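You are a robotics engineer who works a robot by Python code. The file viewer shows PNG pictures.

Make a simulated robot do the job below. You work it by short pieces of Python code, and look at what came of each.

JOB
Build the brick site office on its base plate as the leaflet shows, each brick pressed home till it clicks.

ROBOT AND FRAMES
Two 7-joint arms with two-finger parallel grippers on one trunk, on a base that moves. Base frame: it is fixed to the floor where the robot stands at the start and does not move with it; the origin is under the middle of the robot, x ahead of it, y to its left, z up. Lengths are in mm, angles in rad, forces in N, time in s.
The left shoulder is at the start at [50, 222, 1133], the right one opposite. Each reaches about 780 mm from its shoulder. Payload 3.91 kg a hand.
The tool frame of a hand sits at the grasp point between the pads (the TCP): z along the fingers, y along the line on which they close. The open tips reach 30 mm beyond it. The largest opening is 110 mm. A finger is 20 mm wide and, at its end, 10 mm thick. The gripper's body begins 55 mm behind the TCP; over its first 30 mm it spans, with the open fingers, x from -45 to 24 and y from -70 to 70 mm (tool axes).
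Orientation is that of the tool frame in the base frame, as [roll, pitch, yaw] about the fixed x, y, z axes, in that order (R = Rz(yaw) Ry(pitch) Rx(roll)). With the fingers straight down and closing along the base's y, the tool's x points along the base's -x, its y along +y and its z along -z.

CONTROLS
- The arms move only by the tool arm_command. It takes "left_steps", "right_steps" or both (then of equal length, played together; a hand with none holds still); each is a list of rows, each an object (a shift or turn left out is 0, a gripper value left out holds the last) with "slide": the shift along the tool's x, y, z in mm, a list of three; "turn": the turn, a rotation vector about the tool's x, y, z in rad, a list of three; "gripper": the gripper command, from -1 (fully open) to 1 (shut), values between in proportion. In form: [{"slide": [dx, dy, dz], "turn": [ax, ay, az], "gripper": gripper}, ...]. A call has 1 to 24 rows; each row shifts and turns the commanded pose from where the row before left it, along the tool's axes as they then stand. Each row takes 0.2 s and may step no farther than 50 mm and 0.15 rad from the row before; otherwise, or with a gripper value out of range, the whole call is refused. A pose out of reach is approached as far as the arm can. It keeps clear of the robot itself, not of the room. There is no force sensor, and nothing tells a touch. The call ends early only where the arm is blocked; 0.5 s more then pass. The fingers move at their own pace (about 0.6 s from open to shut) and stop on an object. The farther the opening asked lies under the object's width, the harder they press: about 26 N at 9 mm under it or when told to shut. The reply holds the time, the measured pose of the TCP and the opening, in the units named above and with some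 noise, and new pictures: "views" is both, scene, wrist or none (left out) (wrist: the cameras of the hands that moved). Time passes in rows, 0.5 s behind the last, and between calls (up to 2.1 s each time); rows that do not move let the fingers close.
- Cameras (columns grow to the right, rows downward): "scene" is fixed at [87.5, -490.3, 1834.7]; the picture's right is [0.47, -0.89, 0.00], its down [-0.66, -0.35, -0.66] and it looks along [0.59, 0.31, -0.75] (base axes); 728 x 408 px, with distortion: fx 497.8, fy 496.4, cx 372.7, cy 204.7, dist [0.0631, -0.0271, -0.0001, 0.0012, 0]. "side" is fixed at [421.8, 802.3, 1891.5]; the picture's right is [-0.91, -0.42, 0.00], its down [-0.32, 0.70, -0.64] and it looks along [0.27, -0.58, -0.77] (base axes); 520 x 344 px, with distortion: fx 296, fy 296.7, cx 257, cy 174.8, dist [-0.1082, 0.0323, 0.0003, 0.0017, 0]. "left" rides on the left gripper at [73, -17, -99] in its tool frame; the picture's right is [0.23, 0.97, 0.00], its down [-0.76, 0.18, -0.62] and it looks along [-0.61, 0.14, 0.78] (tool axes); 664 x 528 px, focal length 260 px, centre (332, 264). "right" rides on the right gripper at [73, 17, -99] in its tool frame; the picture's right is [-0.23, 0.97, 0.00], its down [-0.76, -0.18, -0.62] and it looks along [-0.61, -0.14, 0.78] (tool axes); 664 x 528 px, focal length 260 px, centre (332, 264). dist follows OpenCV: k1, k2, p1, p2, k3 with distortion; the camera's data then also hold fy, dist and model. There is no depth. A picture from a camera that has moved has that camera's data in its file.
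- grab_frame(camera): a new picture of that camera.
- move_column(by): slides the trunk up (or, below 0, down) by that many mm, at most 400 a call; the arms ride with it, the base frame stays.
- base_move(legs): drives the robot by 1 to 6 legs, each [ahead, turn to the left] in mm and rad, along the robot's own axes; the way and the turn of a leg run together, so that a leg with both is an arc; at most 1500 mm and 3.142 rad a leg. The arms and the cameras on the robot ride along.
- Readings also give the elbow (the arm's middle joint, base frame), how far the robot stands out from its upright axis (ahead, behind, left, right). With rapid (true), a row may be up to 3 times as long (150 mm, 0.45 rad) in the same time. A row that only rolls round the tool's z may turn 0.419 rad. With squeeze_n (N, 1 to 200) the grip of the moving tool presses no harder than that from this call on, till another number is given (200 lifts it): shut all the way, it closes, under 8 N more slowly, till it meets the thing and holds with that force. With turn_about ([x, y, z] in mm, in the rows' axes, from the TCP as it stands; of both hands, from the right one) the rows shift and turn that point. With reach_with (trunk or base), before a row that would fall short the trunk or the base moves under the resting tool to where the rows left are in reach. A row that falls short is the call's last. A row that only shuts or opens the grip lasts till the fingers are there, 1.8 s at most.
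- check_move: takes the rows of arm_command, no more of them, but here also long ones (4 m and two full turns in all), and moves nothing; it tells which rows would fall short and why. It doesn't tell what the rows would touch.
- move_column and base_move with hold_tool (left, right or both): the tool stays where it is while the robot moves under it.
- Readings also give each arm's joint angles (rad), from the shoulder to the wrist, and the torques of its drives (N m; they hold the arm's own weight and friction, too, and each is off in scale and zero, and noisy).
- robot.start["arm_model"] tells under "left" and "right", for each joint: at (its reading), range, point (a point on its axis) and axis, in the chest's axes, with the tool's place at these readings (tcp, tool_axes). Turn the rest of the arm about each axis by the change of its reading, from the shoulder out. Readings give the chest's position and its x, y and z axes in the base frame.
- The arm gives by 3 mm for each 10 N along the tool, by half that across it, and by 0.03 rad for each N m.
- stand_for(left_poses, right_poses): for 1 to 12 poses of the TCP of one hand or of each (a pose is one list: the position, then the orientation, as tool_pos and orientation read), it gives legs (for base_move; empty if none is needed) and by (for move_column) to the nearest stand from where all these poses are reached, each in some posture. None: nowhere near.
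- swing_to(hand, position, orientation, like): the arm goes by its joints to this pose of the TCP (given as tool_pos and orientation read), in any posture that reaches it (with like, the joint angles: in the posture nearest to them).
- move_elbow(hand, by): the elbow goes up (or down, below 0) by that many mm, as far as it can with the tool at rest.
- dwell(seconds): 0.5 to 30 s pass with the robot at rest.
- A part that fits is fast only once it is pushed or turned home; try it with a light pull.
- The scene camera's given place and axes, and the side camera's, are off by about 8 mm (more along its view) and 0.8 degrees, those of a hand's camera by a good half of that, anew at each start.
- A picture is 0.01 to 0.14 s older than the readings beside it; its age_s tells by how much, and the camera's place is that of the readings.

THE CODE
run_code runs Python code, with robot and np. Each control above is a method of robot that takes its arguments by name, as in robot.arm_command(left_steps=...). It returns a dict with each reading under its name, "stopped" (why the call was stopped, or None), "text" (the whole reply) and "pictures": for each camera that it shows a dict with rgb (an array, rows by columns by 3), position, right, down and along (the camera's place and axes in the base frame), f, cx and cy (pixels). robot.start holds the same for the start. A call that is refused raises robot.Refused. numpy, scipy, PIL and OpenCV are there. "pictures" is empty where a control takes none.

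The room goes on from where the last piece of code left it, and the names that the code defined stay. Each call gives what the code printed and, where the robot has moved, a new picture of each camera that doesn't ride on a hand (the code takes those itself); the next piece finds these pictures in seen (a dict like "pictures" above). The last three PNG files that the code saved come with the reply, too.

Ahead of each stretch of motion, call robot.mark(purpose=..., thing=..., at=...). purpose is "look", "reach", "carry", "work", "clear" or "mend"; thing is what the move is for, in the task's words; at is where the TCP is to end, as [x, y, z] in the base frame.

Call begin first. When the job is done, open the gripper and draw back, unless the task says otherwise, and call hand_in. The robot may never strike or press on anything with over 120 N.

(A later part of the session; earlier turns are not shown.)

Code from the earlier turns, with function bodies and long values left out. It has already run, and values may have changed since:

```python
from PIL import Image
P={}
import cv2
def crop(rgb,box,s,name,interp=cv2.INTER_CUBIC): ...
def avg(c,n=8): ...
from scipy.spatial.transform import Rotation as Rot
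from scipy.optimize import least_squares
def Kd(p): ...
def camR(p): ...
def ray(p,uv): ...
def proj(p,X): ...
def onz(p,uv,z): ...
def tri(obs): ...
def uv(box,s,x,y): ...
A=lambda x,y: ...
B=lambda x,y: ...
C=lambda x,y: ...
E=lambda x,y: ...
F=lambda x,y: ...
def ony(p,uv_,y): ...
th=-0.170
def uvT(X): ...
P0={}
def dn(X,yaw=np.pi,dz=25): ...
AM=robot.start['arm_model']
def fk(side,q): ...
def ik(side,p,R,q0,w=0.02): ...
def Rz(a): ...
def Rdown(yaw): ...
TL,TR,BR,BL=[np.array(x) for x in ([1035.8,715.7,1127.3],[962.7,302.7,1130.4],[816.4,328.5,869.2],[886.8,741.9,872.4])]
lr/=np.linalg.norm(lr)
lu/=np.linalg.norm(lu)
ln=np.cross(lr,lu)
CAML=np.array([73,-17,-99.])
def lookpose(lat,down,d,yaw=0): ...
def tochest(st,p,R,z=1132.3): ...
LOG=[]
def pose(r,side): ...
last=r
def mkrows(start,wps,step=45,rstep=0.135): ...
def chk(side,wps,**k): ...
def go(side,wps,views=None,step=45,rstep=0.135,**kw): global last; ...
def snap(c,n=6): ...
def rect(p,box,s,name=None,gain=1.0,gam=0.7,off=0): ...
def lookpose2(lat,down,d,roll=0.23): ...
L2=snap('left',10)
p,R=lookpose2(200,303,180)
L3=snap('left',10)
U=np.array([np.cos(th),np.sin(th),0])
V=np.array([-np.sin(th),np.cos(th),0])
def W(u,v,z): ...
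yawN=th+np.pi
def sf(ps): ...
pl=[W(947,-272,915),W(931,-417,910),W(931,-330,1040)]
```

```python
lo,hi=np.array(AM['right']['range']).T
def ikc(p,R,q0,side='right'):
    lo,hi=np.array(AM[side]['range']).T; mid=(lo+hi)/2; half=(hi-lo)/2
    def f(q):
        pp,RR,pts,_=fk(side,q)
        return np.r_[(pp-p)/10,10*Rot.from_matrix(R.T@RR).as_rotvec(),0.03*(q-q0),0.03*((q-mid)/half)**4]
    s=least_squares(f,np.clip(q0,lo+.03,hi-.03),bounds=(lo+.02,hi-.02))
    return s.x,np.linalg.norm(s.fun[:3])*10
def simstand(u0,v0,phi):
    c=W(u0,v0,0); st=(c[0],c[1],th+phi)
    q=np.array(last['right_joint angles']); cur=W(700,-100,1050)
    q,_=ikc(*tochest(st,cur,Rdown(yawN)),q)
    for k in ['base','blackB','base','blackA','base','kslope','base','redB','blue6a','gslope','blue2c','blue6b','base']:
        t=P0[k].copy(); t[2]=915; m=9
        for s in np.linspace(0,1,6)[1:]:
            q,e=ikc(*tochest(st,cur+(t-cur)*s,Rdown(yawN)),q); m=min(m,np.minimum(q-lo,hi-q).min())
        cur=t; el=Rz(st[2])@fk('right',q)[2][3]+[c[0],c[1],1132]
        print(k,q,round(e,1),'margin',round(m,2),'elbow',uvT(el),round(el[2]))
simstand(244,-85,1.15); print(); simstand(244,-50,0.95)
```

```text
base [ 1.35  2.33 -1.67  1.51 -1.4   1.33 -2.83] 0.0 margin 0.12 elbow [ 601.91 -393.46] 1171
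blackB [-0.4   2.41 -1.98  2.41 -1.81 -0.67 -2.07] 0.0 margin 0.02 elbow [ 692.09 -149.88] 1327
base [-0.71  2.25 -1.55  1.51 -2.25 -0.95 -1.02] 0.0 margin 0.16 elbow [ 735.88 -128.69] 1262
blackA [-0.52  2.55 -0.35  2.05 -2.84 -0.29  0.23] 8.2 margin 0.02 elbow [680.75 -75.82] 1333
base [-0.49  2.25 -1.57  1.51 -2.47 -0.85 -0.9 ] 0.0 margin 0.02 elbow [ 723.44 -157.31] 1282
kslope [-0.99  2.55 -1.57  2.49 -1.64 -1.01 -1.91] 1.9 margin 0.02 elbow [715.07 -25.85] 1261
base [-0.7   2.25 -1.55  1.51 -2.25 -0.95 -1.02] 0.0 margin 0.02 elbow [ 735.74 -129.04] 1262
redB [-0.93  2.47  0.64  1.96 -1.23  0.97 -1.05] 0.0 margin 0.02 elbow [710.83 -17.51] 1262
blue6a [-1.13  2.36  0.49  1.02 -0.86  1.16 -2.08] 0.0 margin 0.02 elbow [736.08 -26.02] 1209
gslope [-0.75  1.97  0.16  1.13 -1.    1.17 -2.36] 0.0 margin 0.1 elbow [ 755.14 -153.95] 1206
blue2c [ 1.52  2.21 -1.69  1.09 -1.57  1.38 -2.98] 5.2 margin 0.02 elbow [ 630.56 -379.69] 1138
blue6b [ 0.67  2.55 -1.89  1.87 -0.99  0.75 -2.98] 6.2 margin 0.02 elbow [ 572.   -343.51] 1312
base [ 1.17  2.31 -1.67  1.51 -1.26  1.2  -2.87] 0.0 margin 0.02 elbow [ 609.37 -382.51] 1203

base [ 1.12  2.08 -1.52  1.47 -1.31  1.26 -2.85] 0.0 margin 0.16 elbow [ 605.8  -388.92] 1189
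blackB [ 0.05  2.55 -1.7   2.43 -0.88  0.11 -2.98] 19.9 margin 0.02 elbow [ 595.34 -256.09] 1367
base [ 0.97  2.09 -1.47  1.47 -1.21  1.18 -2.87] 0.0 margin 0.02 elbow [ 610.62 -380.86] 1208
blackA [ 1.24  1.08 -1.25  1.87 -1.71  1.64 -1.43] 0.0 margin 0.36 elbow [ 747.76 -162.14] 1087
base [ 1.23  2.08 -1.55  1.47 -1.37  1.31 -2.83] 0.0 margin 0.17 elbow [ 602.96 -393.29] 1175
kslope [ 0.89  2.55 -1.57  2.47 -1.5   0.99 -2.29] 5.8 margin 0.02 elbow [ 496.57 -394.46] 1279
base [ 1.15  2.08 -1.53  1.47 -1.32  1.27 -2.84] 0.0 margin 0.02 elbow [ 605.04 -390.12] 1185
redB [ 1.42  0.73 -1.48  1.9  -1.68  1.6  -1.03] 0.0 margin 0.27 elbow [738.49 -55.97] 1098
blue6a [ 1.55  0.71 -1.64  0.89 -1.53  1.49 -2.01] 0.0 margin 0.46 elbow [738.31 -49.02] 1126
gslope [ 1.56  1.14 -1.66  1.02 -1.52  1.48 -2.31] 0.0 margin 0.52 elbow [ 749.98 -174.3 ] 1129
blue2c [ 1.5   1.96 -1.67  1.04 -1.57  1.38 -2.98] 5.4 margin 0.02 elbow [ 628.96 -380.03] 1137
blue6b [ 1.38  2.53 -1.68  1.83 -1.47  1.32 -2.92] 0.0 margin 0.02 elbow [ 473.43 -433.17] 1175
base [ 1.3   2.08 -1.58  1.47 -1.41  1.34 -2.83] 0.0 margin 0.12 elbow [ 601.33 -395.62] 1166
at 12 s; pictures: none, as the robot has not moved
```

```python
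def ikd(side,p,R,q0,el=None,it=60):
    q=q0.copy()
    for i in range(it):
        pp,RR,pts,ax=fk(side,q)
        e=np.r_[(p-pp)/200,Rot.from_matrix(R@RR.T).as_rotvec()]
        J=np.vstack([np.cross(ax,pp-pts).T/200,ax.T])
        if el is not None:
            Je=np.cross(ax,pts[3]-pts).T/200; Je[:,3:]=0
            J=np.vstack([J,Je*0.3]); e=np.r_[e,0.3*(el-pts[3])/200]
        dq=np.linalg.solve(J.T@J+1e-4*np.eye(7),J.T@e); m=np.abs(dq).max()
        q+=dq*min(1,0.3/m)
        if m<1e-3: break
    return q,np.linalg.norm(e[:6])*200
def elbow_at(side,w,psi):
    s=np.array([50,222.2 if side=='left' else -222.2,0]); d=w-s; L=np.linalg.norm(d); a,b=298.3,288.7
    if L>a+b-2: return None
    x=(a*a-b*b+L*L)/(2*L); h=np.sqrt(max(a*a-x*x,0)); d/=L
    out=np.cross([0,0,1],d)*(1 if side=='left' else -1); out/=np.linalg.norm(out); up=np.cross(d,out)*(1 if side=='left' else -1)
    return s+d*x+h*(out*np.cos(psi)+up*np.sin(psi))
def evalstand(side,u0,v0,phi,z=1133,verbose=False):
    c=W(u0,v0,0); st=(c[0],c[1],th+phi); lo,hi=np.array(AM[side]['range']).T
    sg=1 if side=='left' else -1
    res={}
    T={k:np.r_[P0[k][:2],912] for k in ['blackB','kslope','redB','winA','blackA','blue6a','gslope','blue2c','blue6b','base']}
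    T['top']=W(900,-330,1050); T['redBhi']=np.r_[P0['redB'][:2],990]; T['kshi']=np.r_[P0['kslope'][:2],990]
    for k,t in T.items():
        p,R=tochest(st,t,Rdown(yawN),z); w=p+[0,0,190]; best=(-9,None,None)
        az=np.arctan2(sg*(w[1]-sg*222),w[0]-50); L=np.linalg.norm(w-[50,sg*222,0]); ha=np.arccos(min(1,L/587))
        q=np.array([1.57,az+ha,-1.57,2*ha,1.57*sg,-1.57*sg,0.])
        if abs(q[1]-1.57)<.05:q[1]+=.1
        for psi in (0,.25,.5,.75,1.0,1.25):
            el=elbow_at(side,w,psi)
            if el is None: break
            q,e=ikd(side,p,R,q,el); m=np.minimum(q-lo,hi-q)[:6].min()
            if e<3 and m>best[0]: best=(round(m,2),psi,q.copy())
        res[k]=best+(round(L),)
        if verbose: print(k,res[k])
    return {k:(float(v[0]),v[3]) for k,v in res.items()}
for a in [('left',244,-210,-1.0),('left',244,-240,-0.8),('left',244,-260,-0.9),('left',244,-280,-0.7),('right',244,-50,0.95),('right',244,0,0.8)]:
    print(a,evalstand(*a))
```

```text
('left', 244, -210, -1.0) {'blackB': (0.12, 251), 'kslope': (0.01, 223), 'redB': (-0.16, 366), 'winA': (0.12, 444), 'blackA': (0.07, 374), 'blue6a': (0.48, 539), 'gslope': (0.73, 525), 'blue2c': (0.59, 554), 'blue6b': (0.48, 391), 'base': (0.49, 461), 'top': (0.26, 496), 'redBhi': (-0.3, 368), 'kshi': (0.02, 226)}
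('left', 244, -240, -0.8) {'blackB': (0.2, 273), 'kslope': (0.1, 246), 'redB': (-0.01, 365), 'winA': (0.23, 448), 'blackA': (0.19, 381), 'blue6a': (0.7, 548), 'gslope': (0.49, 541), 'blue2c': (0.49, 576), 'blue6b': (0.6, 413), 'base': (0.6, 484), 'top': (0.39, 518), 'redBhi': (-0.19, 367), 'kshi': (0.11, 248)}
('left', 244, -260, -0.9) {'blackB': (0.07, 237), 'kslope': (-0.01, 217), 'redB': (-0.06, 396), 'winA': (0.17, 473), 'blackA': (0.15, 400), 'blue6a': (0.65, 564), 'gslope': (0.71, 543), 'blue2c': (0.59, 547), 'blue6b': (0.48, 379), 'base': (0.49, 458), 'top': (0.26, 493), 'redBhi': (-0.2, 398), 'kshi': (0.0, 220)}
('left', 244, -280, -0.7) {'blackB': (0.18, 267), 'kslope': (0.1, 246), 'redB': (0.09, 390), 'winA': (0.35, 472), 'blackA': (0.3, 404), 'blue6a': (0.57, 571), 'gslope': (0.57, 559), 'blue2c': (0.48, 577), 'blue6b': (0.61, 409), 'base': (0.62, 487), 'top': (0.39, 522), 'redBhi': (-0.08, 391), 'kshi': (0.11, 249)}
('right', 244, -50, 0.95) {'blackB': (-0.13, 250), 'kslope': (-0.05, 223), 'redB': (0.61, 374), 'winA': (0.65, 452), 'blackA': (0.52, 381), 'blue6a': (0.6, 546), 'gslope': (0.61, 531), 'blue2c': (0.7, 554), 'blue6b': (0.15, 390), 'base': (0.49, 463), 'top': (0.41, 497), 'redBhi': (0.57, 375), 'kshi': (-0.14, 226)}
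('right', 244, 0, 0.8) {'blackB': (-0.04, 274), 'kslope': (0.06, 247), 'redB': (0.57, 363), 'winA': (0.66, 446), 'blackA': (0.56, 379), 'blue6a': (0.6, 547), 'gslope': (0.6, 541), 'blue2c': (0.47, 577), 'blue6b': (0.25, 414), 'base': (0.64, 485), 'top': (0.51, 519), 'redBhi': (0.57, 365), 'kshi': (0.02, 249)}
at 12 s; pictures: none, as the robot has not moved
```

```python
import itertools,time
t0=time.time(); out=[]
for side,phis,dvs in (('left',(-0.6,-0.7,-0.8,-0.9),(-170,-140,-110,-80)),('right',(0.6,0.7,0.8,0.9),(-140,-110,-80))):
    sg=1 if side=='left' else -1
    for phi in phis:
        for sv in dvs:
            v0=sv-(50*np.sin(phi)+sg*222*np.cos(phi))
            for z in (1133,1200):
                if time.time()-t0>100: break
                e=evalstand(side,246,v0,phi,z)
                e2={k:v for k,v in e.items() if k not in('redBhi','kshi')}
                bad={k:v for k,v in e2.items() if v[0]<0.12 or v[1]>572}
                print(side,phi,round(v0),z,bad)
```

```text
left -0.6 -325 1133 {'kslope': (0.1, 247), 'blue6a': (-9.0, 598), 'gslope': (0.41, 580), 'blue2c': (0.5, 575)}
left -0.6 -325 1200 {'blue6a': (-9.0, 605), 'gslope': (-9.0, 588), 'blue2c': (0.34, 583)}
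left -0.6 -295 1133 {'blue6a': (0.42, 580), 'blue2c': (-9.0, 589)}
left -0.6 -295 1200 {'blue6a': (-9.0, 587), 'gslope': (0.45, 578), 'blue2c': (-9.0, 596)}
left -0.6 -265 1133 {'blue2c': (-9.0, 604)}
left -0.6 -265 1200 {'blue2c': (-9.0, 611)}
left -0.6 -235 1133 {'redB': (0.09, 343), 'blue2c': (-9.0, 619)}
left -0.6 -235 1200 {'blue2c': (-9.0, 626)}
left -0.7 -308 1133 {'blackB': (0.11, 248), 'kslope': (0.05, 233), 'blue6a': (-9.0, 586)}
left -0.7 -308 1200 {'blue6a': (-9.0, 594), 'gslope': (0.53, 574)}
left -0.7 -278 1133 {'kslope': (0.1, 246), 'redB': (0.08, 387), 'blue2c': (0.49, 576)}
left -0.7 -278 1200 {'blue6a': (-0.36, 575), 'blue2c': (0.32, 584)}
left -0.7 -248 1133 {'redB': (0.05, 360), 'blue2c': (-9.0, 591)}
left -0.7 -248 1200 {'blue2c': (-9.0, 598)}
left -0.7 -218 1133 {'redB': (0.03, 335), 'blue2c': (-9.0, 607)}
left -0.7 -218 1200 {'blue2c': (-9.0, 614)}
left -0.8 -289 1133 {'blackB': (0.07, 238), 'kslope': (0.01, 222), 'redB': (0.03, 408), 'blue6a': (0.48, 577)}
left -0.8 -289 1200 {'kslope': (-0.37, 240), 'blue6a': (-0.04, 584)}
left -0.8 -259 1133 {'kslope': (0.06, 234), 'redB': (0.0, 381)}
left -0.8 -259 1200 {}
left -0.8 -229 1133 {'redB': (-0.02, 354), 'blue2c': (0.41, 580)}
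left -0.8 -229 1200 {'blue2c': (-9.0, 588)}
left -0.8 -199 1133 {'redB': (-0.05, 328), 'blue2c': (-9.0, 597)}
left -0.8 -199 1200 {'blue2c': (-9.0, 604)}
left -0.9 -269 1133 {'blackB': (0.04, 230), 'kslope': (-0.03, 212), 'redB': (-0.05, 403)}
left -0.9 -269 1200 {'blackB': (0.11, 248), 'kslope': (0.04, 231), 'redB': (0.07, 414), 'blue6a': (0.47, 576)}
left -0.9 -239 1133 {'kslope': (-0.54, 225), 'redB': (-0.08, 376)}
left -0.9 -239 1200 {'kslope': (0.09, 243), 'redB': (0.06, 387)}
left -0.9 -209 1133 {'kslope': (0.08, 241), 'redB': (-0.1, 349), 'blackA': (0.11, 364)}
left -0.9 -209 1200 {'redB': (0.05, 361), 'blue2c': (0.44, 579)}
left -0.9 -179 1133 {'redB': (-0.12, 323), 'blackA': (0.1, 345), 'blue2c': (-9.0, 588)}
left -0.9 -179 1200 {'redB': (0.05, 336), 'gslope': (-0.28, 527), 'blue2c': (-9.0, 595)}
right 0.6 15 1133 {'blue6a': (0.42, 580), 'blue2c': (-9.0, 589), 'top': (0.04, 534)}
right 0.6 15 1200 {'blue6a': (-9.0, 587), 'gslope': (0.45, 578), 'blue2c': (-9.0, 596)}
right 0.6 45 1133 {'blue2c': (-9.0, 604), 'top': (0.02, 545)}
right 0.6 45 1200 {'blue2c': (-9.0, 611), 'base': (-0.57, 520)}
right 0.6 75 1133 {'blackB': (0.11, 320), 'blue2c': (-9.0, 619), 'top': (0.06, 558)}
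right 0.6 75 1200 {'blue2c': (-9.0, 626), 'base': (-0.55, 533)}
right 0.7 -2 1133 {'blackB': (0.03, 267), 'kslope': (0.1, 246), 'blue2c': (0.49, 576)}
right 0.7 -2 1200 {'blue6a': (0.5, 575), 'blue2c': (0.32, 584)}
right 0.7 28 1133 {'blackB': (0.02, 288), 'blue2c': (-9.0, 591)}
right 0.7 28 1200 {'blue2c': (-9.0, 598)}
right 0.7 58 1133 {'blackB': (0.03, 311), 'kslope': (0.11, 278), 'blue2c': (-9.0, 607)}
right 0.7 58 1200 {'blue2c': (-9.0, 614)}
right 0.8 -21 1133 {'blackB': (-0.04, 258), 'kslope': (0.06, 234)}
right 0.8 -21 1200 {'blue2c': (-0.42, 572)}
right 0.8 9 1133 {'blackB': (-0.04, 280), 'kslope': (0.03, 250), 'blue2c': (0.41, 580)}
right 0.8 9 1200 {'blue2c': (-9.0, 588)}
right 0.8 39 1133 {'blackB': (-0.03, 303), 'kslope': (-0.0, 268), 'blue2c': (-9.0, 597)}
right 0.8 39 1200 {'blue2c': (-9.0, 604)}
right 0.9 -41 1133 {'blackB': (-0.1, 250), 'kslope': (-0.01, 225)}
right 0.9 -41 1200 {'kslope': (0.09, 243)}
right 0.9 -11 1133 {'blackB': (-0.11, 273), 'kslope': (-0.05, 241)}
right 0.9 -11 1200 {'blue2c': (0.45, 579)}
right 0.9 19 1133 {'blackB': (-0.1, 296), 'kslope': (-0.06, 260), 'blue2c': (-9.0, 588)}
right 0.9 19 1200 {'blackB': (0.1, 311), 'blue2c': (-9.0, 595)}
at 12 s; pictures: none, as the robot has not moved
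```

```python
R0=snap('right',12)
tp,tR=pose(last,'right')
print('cam in tool',tR.T@(R0['position']-tp)); print((tR.T@camR(R0)).T.round(4).tolist())
acc=[];accR=[]
for g,pp in ((robot.start,P['right']),(LOG[1][1],None)):
    pass
tp0,tR0=pose(robot.start,'right'); print(tR0.T@(P['right']['position']-tp0),(tR0.T@camR(P['right'])).T.round(4).tolist())
def show(p,box,s,name,lines=(),pts=(),gam=1.0,gain=1.0,rgb=None):
    x0,y0,x1,y1=[int(v) for v in box]; im=p['rgb'] if rgb is None else rgb
    x0=max(x0,0);y0=max(y0,0)
    im=cv2.resize(im[y0:y1,x0:x1],None,fx=s,fy=s,interpolation=cv2.INTER_CUBIC)
    im=np.ascontiguousarray((np.clip(im/255.*gain,0,1)**gam*255).astype(np.uint8))
    T=lambda u:np.round(((np.array(u)-[x0,y0]+.5)*s-.5)*16).astype(np.int32)
    for L in lines:
        col=(0,255,0)
        if isinstance(L,tuple): L,col=L
        cv2.polylines(im,[T(L).reshape(-1,1,2)],False,col,1,cv2.LINE_AA,4)
    for q in pts:
        col=(255,0,255)
        if isinstance(q,tuple): q,col=q
        for u in np.array(q).reshape(-1,2): cv2.circle(im,tuple(int(a) for a in T(u)),24,col,-1,cv2.LINE_AA,4)
    if name: Image.fromarray(im).save(name)
    return im
def fing(w):
    out=[]
    for s in (-1,1):
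        y=s*w/2
        out.append(np.array([[10,y,-50],[10,y,30],[-10,y,30],[-10,y,-50]]))
        out.append(np.array([[10,y,30],[10,y+s*10,30],[10,y+s*10,10]]))
    return out
ls=[proj(R0,tp+l@tR.T) for l in fing(110)]
show(R0,(130,205,280,345),8,'a.png',ls,gam=.6)
show(R0,(415,160,575,290),8,'b.png',ls,gam=.6)
```

```text
cam in tool [ 73.36  17.51 -97.13]
[[-0.2267, 0.974, 0.0006], [-0.762, -0.177, -0.6229], [-0.6066, -0.1417, 0.7823]]
[ 71.69  16.68 -99.7 ] [[-0.2283, 0.9736, 0.0014], [-0.7614, -0.1776, -0.6235], [-0.6068, -0.1434, 0.7818]]
at 12 s; pictures: a.png, b.png
```

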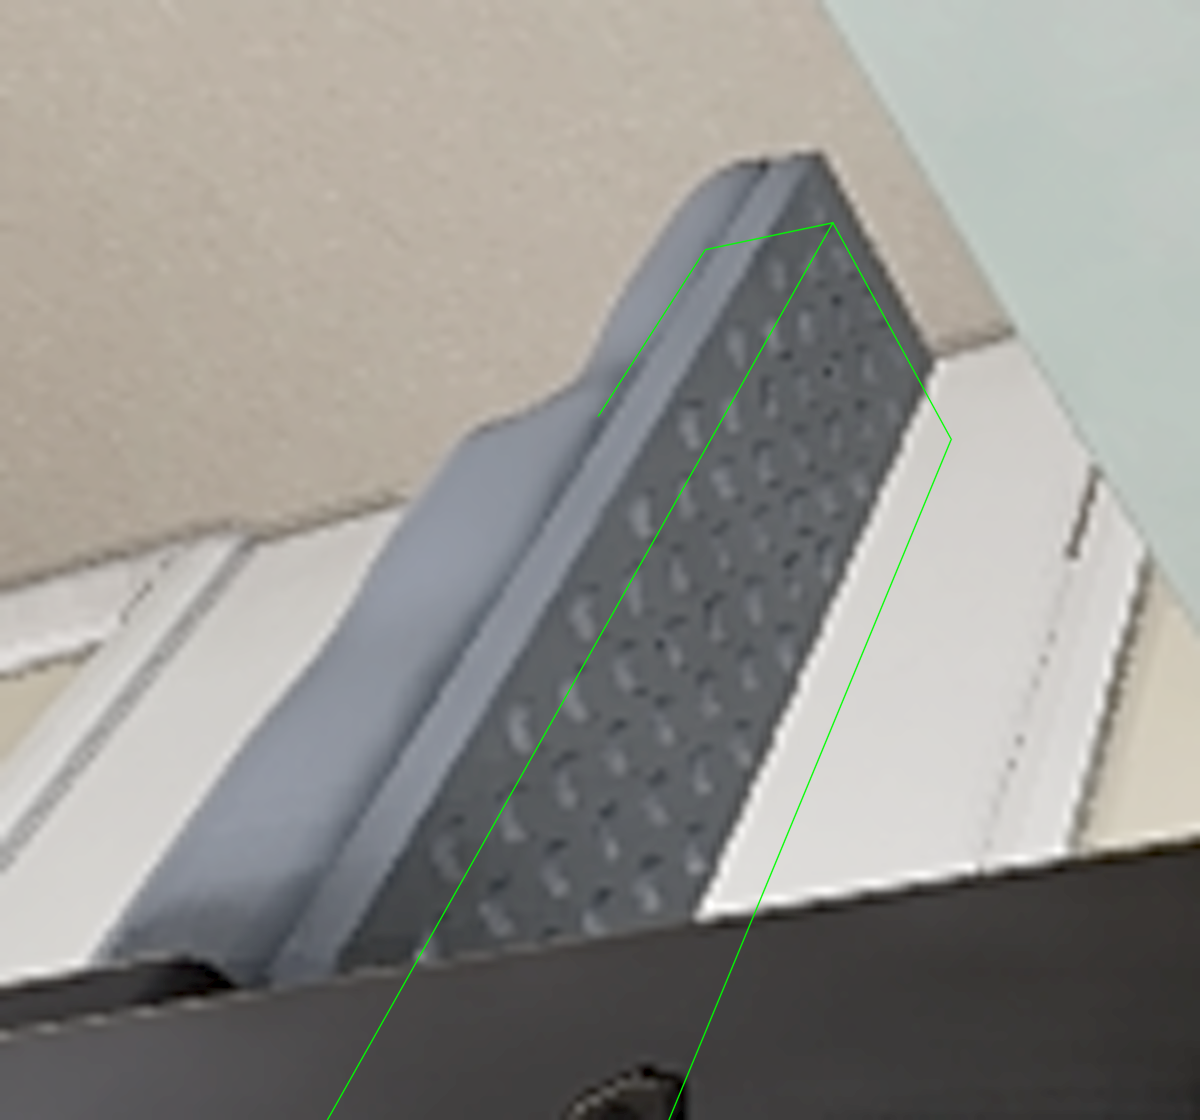

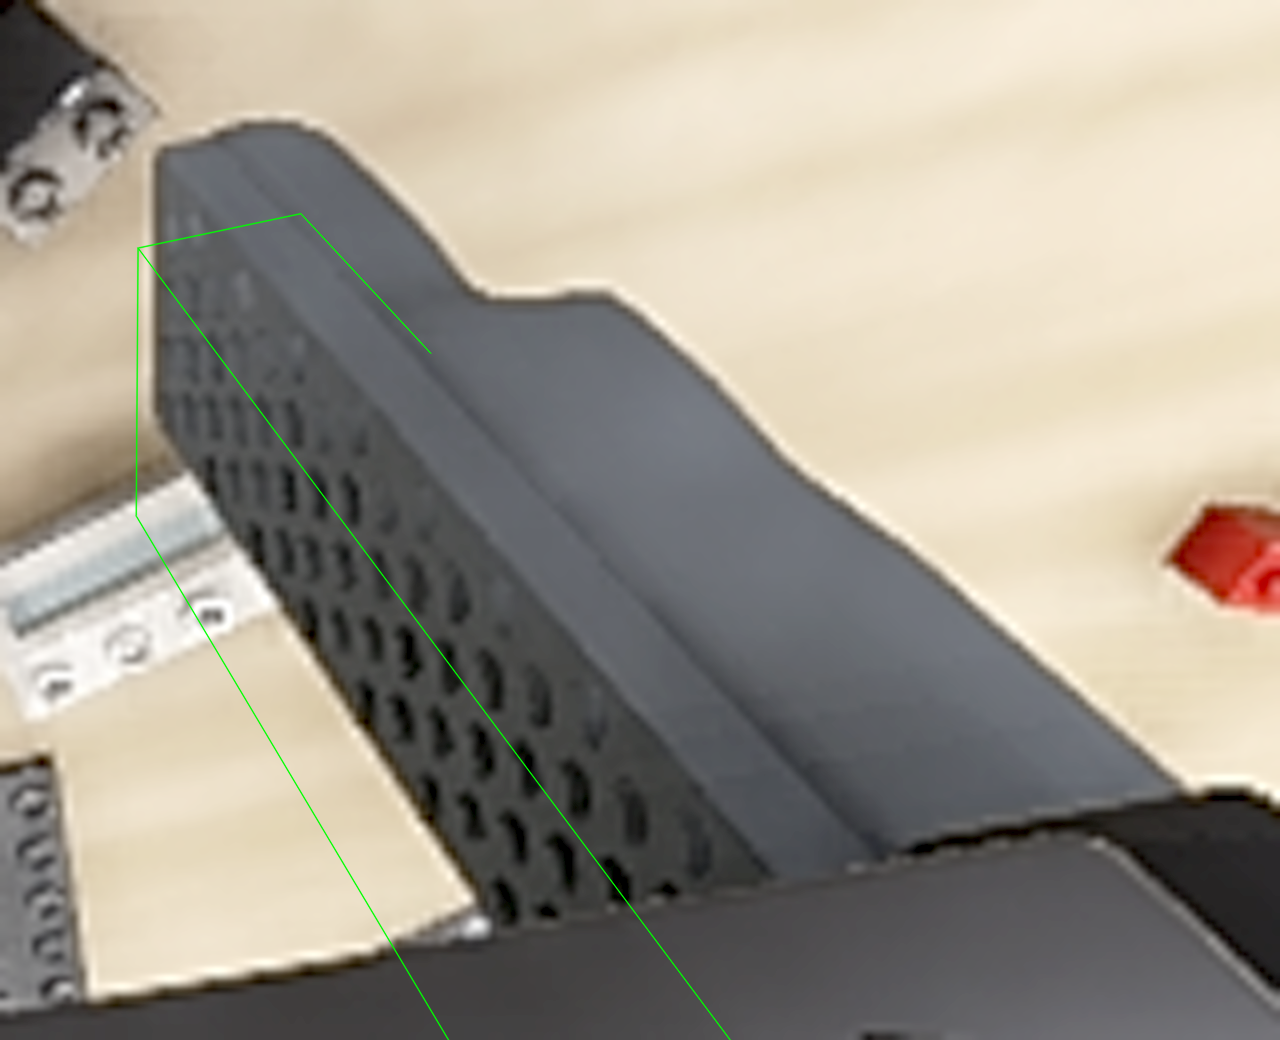

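```python
from scipy.ndimage import map_coordinates, gaussian_filter
FOC=259.5; CX,CY=332.,264.
def pc(Xc): Xc=np.atleast_2d(Xc); return np.c_[FOC*Xc[:,0]/Xc[:,2]+CX,FOC*Xc[:,1]/Xc[:,2]+CY]
Rn=np.array([[-0.2277,0.9737,0.0],[-0.7617,-0.1781,-0.6230],[-0.6066,-0.1418,0.7822]]).T
u_,s_,vt_=np.linalg.svd(Rn); Rn=u_@vt_; tn=np.array([72.6,17.0,-98.6])
def prof(img,u,n,r,ds=0.25):
    s=np.arange(-r-1,r+1.01,ds); pts=u[:,None,:]+s[None,:,None]*n[:,None,:]
    v=np.stack([map_coordinates(img[...,c],[pts[...,1],pts[...,0]],order=3,prefilter=False,mode='nearest') for c in range(img.shape[2])],-1)
    return s,v
from scipy.ndimage import spline_filter
def prep(rgb,gam=1.0):
    im=(rgb.astype(np.float32)/255)**gam*255
    return np.stack([spline_filter(im[...,c],3) for c in range(3)],-1)
def findedge(img,u,tg,r,sig=None,along=1):
    n=np.c_[-tg[:,1],tg[:,0]]
    vs=[prof(img,u+tg*a,n,r) for a in np.arange(-along,along+.1,1.)]; s=vs[0][0]; v=np.mean([x[1] for x in vs],0)
    g=np.linalg.norm(v[:,4:]-v[:,:-4],axis=-1); s=s[2:-2]
    sig=sig or r
    ispk=np.zeros_like(g,bool); ispk[:,1:-1]=(g[:,1:-1]>=g[:,:-2])&(g[:,1:-1]>g[:,2:])&(np.abs(s[1:-1])<=r)
    sc=g*np.exp(-.5*(s/sig)**2)*ispk; k=np.clip(sc.argmax(1),1,len(s)-2); i=np.arange(len(u))
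    a,b,c=g[i,k-1],g[i,k],g[i,k+1]; d=s[k]+0.25*np.clip(0.5*(a-c)/(a-2*b+c-1e-9),-1,1)
    return u+n*d[:,None],n,b*(sc.max(1)>0),d
def seg(a,b,n,t0=0.1,t1=0.9):
    a=np.array(a,float);b=np.array(b,float); t=np.linspace(t0,t1,n)[:,None]; d=(b-a)/np.linalg.norm(b-a)
    return a+(b-a)*t,np.tile(d,(n,1))
def he(x): return tn+x[:3],Rn@Rot.from_rotvec(x[3:6]/100).as_matrix()
ua=lambda x,y:uv((130,205),8,x,y); ub=lambda x,y:uv((415,160),8,x,y)
def f0(x):
    t,R=he(x); c=pc((np.array([[10,-55,30],[-10,-55,30],[10,55,30],[-10,55,30.]])-t)@R)
    return np.r_[(c-[ua(822,152),ua(935,362),ub(157,152),ub(157,415)]).ravel()/.4,x[:3]/4,x[3:]/.6]
x=least_squares(f0,np.zeros(6)).x; print(x,f0(x))
def padsamples(w,hw=10,zt=30):
    Ps=[];Ds=[]
    for s in (-1,1):
        y=s*w/2
        for a,b,n in (([hw,y,zt],[-hw,y,zt],12),([hw,y,zt],[hw,y,-36],30),([-hw,y,zt],[-hw,y,-14],30)):
            p_,d_=seg(a,b,n,0.12,0.88); Ps.append(p_);Ds.append(d_)
    return np.vstack(Ps),np.vstack(Ds)
img=prep(R0['rgb'])
for it in range(4):
    t,R=he(x); Pp,Dd=padsamples(110); u=pc((Pp-t)@R); tg=pc((Pp+Dd*.5-t)@R)-u; tg/=np.linalg.norm(tg,axis=1)[:,None]
    e,n,g,d=findedge(img,u,tg,2.5)
    def f1(x):
        t,R=he(x); return np.r_[((pc((Pp-t)@R)-e)*n).sum(1)*(g>5)/.6,x[:3]/4,x[3:]/.6]
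    s=least_squares(f1,x,loss='soft_l1'); x=s.x
print(x,np.sqrt(np.diag(np.linalg.inv(s.jac.T@s.jac)))); print((s.fun[:-6]*.6).round(1))
t,R=he(x); ls=[pc((l-t)@R) for l in fing(110)]
show(R0,(130,205,280,345),8,'a.png',ls,[e],gam=.6)
show(R0,(415,160,575,290),8,'b.png',ls,[e],gam=.6)
```

```text
[-4.17 -1.25  0.83 -0.66  0.2   0.49] [-0.99 -2.48  2.12  2.31  0.02 -2.51 -0.97  3.13 -1.04 -0.31  0.21 -1.1   0.33  0.81]
[-4.   -1.    0.94 -1.13  0.19  0.71] [0.3  0.43 0.27 0.29 0.29 0.16]
[ 0.1  0.1  0.1  0.  -0.  -0.   0.  -0.  -0.  -0.1 -0.1 -0.1  0.7  0.7  0.7  0.6  0.5  0.6  0.5  0.5  0.6  0.5  0.4  0.5  0.4  0.5  0.4  0.4  0.4  0.3  0.3
  0.2  0.3  0.2  0.3  0.1  0.2  0.2  0.1  0.1  0.1 -0.  -0.3 -0.3 -0.4 -0.5 -0.4 -0.3 -0.4 -0.4 -0.6 -0.5 -0.5 -0.5 -0.5 -0.6 -0.6 -0.6 -0.6 -0.5 -0.7 -0.7
 -0.7 -0.6 -0.6 -0.7 -0.9 -0.8 -0.7 -0.8 -0.9 -0.9 -0.1 -0.1 -0.1 -0.  -0.   0.   0.   0.   0.1  0.1  0.1  0.1 -0.7 -0.5 -2.4 -0.8 -0.4 -0.4 -0.6 -0.5 -0.4
 -0.5 -0.6 -0.5 -0.4 -0.3 -0.4 -0.3 -0.1 -0.1 -0.3 -0.2 -0.4 -0.3 -0.2 -0.1 -0.1 -0.  -0.1  0.   0.1  0.   0.3  0.3  0.3  0.3  0.3  0.3  0.3  0.2  0.3  0.2
  0.3  0.3  0.4  0.5  0.5  0.5  0.5  0.5  0.5  0.5  0.6  0.6  0.6  0.6  0.6  0.6  0.5  0.6  0.7  0.7]
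at 12 s; pictures: a.png, b.png
```

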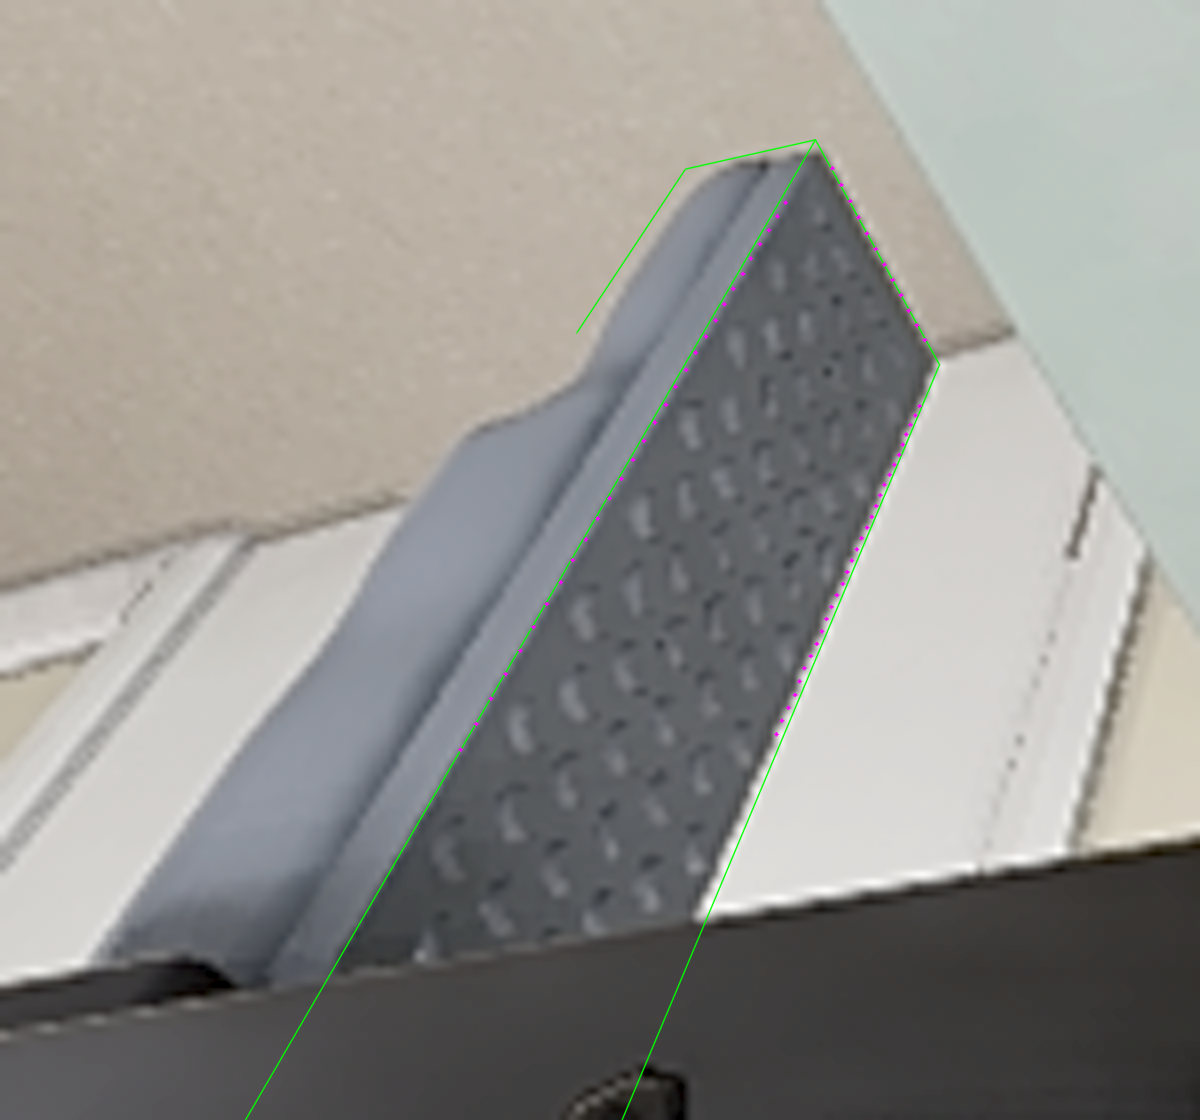

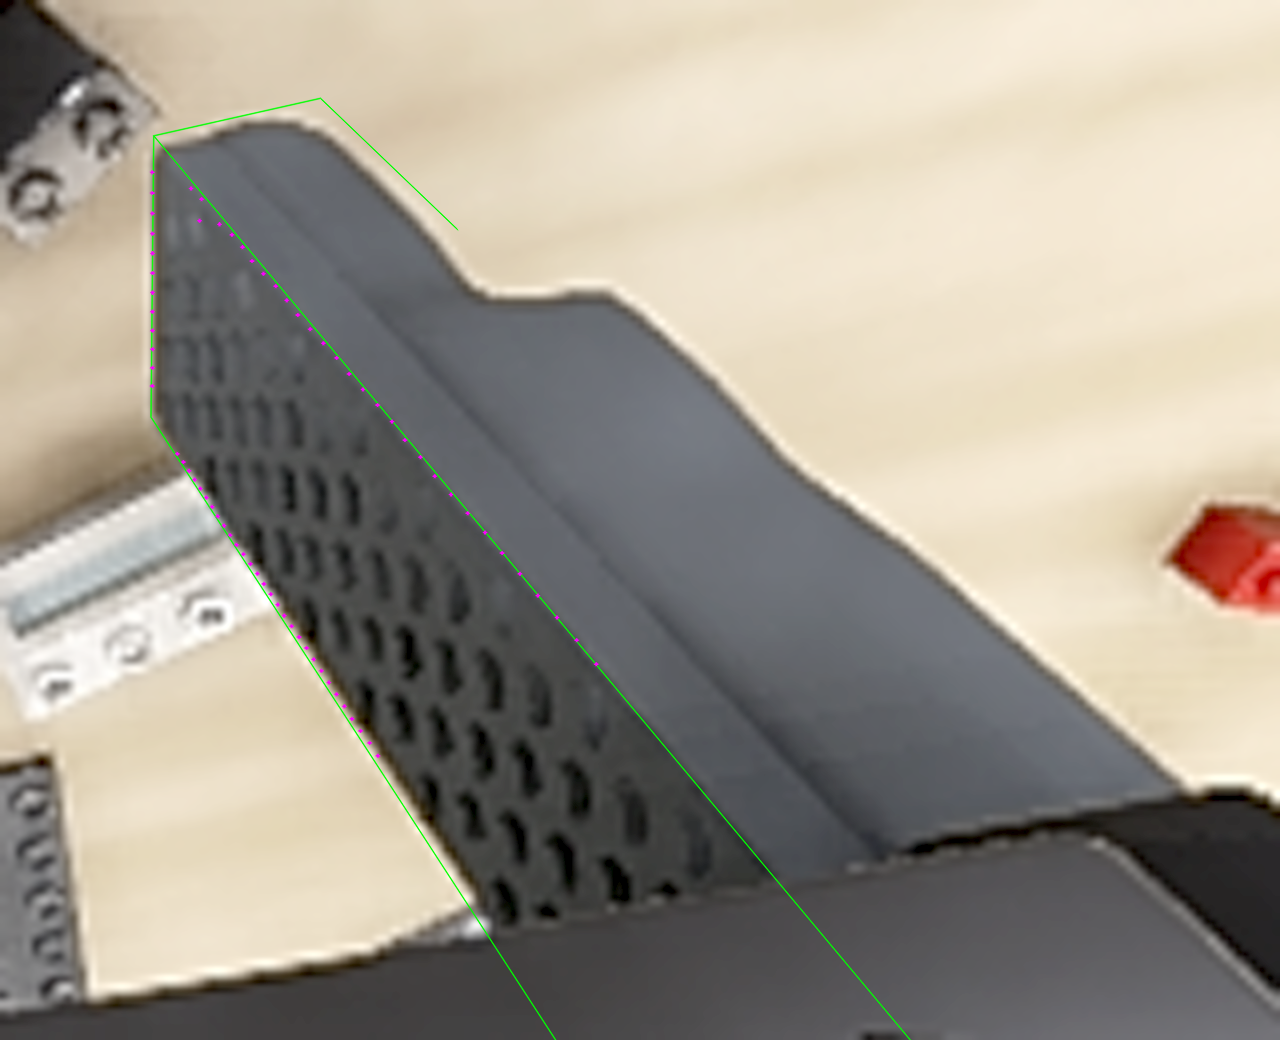

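```python
x=np.r_[x[:6],9.5]
for it in range(4):
    t,R=he(x); Pp,Dd=padsamples(110,x[6]); u=pc((Pp-t)@R); tg=pc((Pp+Dd*.5-t)@R)-u; tg/=np.linalg.norm(tg,axis=1)[:,None]
    e,n,g,d=findedge(img,u,tg,1.5)
    def f1(x):
        t,R=he(x); Pp,_=padsamples(110,x[6]); return np.r_[((pc((Pp-t)@R)-e)*n).sum(1)*(g>5)/.5,x[:3]/4,x[3:6]/.6]
    s=least_squares(f1,x,loss='soft_l1'); x=s.x
print(x,np.sqrt(np.diag(np.linalg.inv(s.jac.T@s.jac)))); print((s.fun[:-6]*.5).round(1))
HE=x[:6].copy(); PADFIT=(e,n,g); print(he(HE))
```

```text
[-5.04 -1.1   0.29 -0.2   0.09  0.55  9.62] [0.23 0.33 0.2  0.21 0.22 0.12 0.04]
[ 0.1  0.   0.  -0.  -0.  -0.   0.   0.   0.  -0.1 -0.  -0.   0.   0.  -0.  -0.1 -0.1 -0.  -0.1 -0.   0.   0.  -0.1  0.  -0.1  0.1  0.   0.   0.  -0.  -0.
 -0.   0.1 -0.   0.1 -0.   0.   0.1  0.  -0.   0.   0.   0.1  0.  -0.  -0.1  0.   0.1  0.1  0.  -0.1 -0.   0.   0.1  0.1 -0.  -0.  -0.1  0.   0.1 -0.  -0.
 -0.1  0.   0.1 -0.  -0.1 -0.   0.1  0.  -0.  -0.  -0.1 -0.1 -0.1 -0.  -0.   0.   0.   0.   0.   0.1  0.1  0.1  0.   0.1 -0.2 -0.1  0.1  0.  -0.1 -0.   0.1
 -0.  -0.2 -0.1  0.   0.1 -0.   0.   0.2  0.2 -0.1  0.  -0.2 -0.1 -0.   0.1  0.   0.  -0.   0.   0.1 -0.   0.   0.1  0.1  0.1 -0.   0.   0.  -0.1 -0.1 -0.1
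 -0.1 -0.   0.   0.1  0.1  0.1  0.1  0.   0.   0.   0.1  0.   0.   0.  -0.  -0.  -0.1 -0.1  0.1  0. ]
(array([ 67.56,  15.9 , -98.31]), array([[-0.23, -0.76, -0.61],
       [ 0.97, -0.18, -0.14],
       [-0.  , -0.62,  0.78]]))
at 12 s; pictures: none, as the robot has not moved
```

```python
show(R0,(310,150,460,305),8,'a.png',gam=.6)
show(R0,(550,165,664,275),9,'b.png',gam=.8)
Lp=LOG[0][1]['pictures']['left']
show(Lp,(190,170,530,320),5,'c.png',gam=1.0)
```

```text
at 12 s; pictures: a.png, b.png, c.png
```

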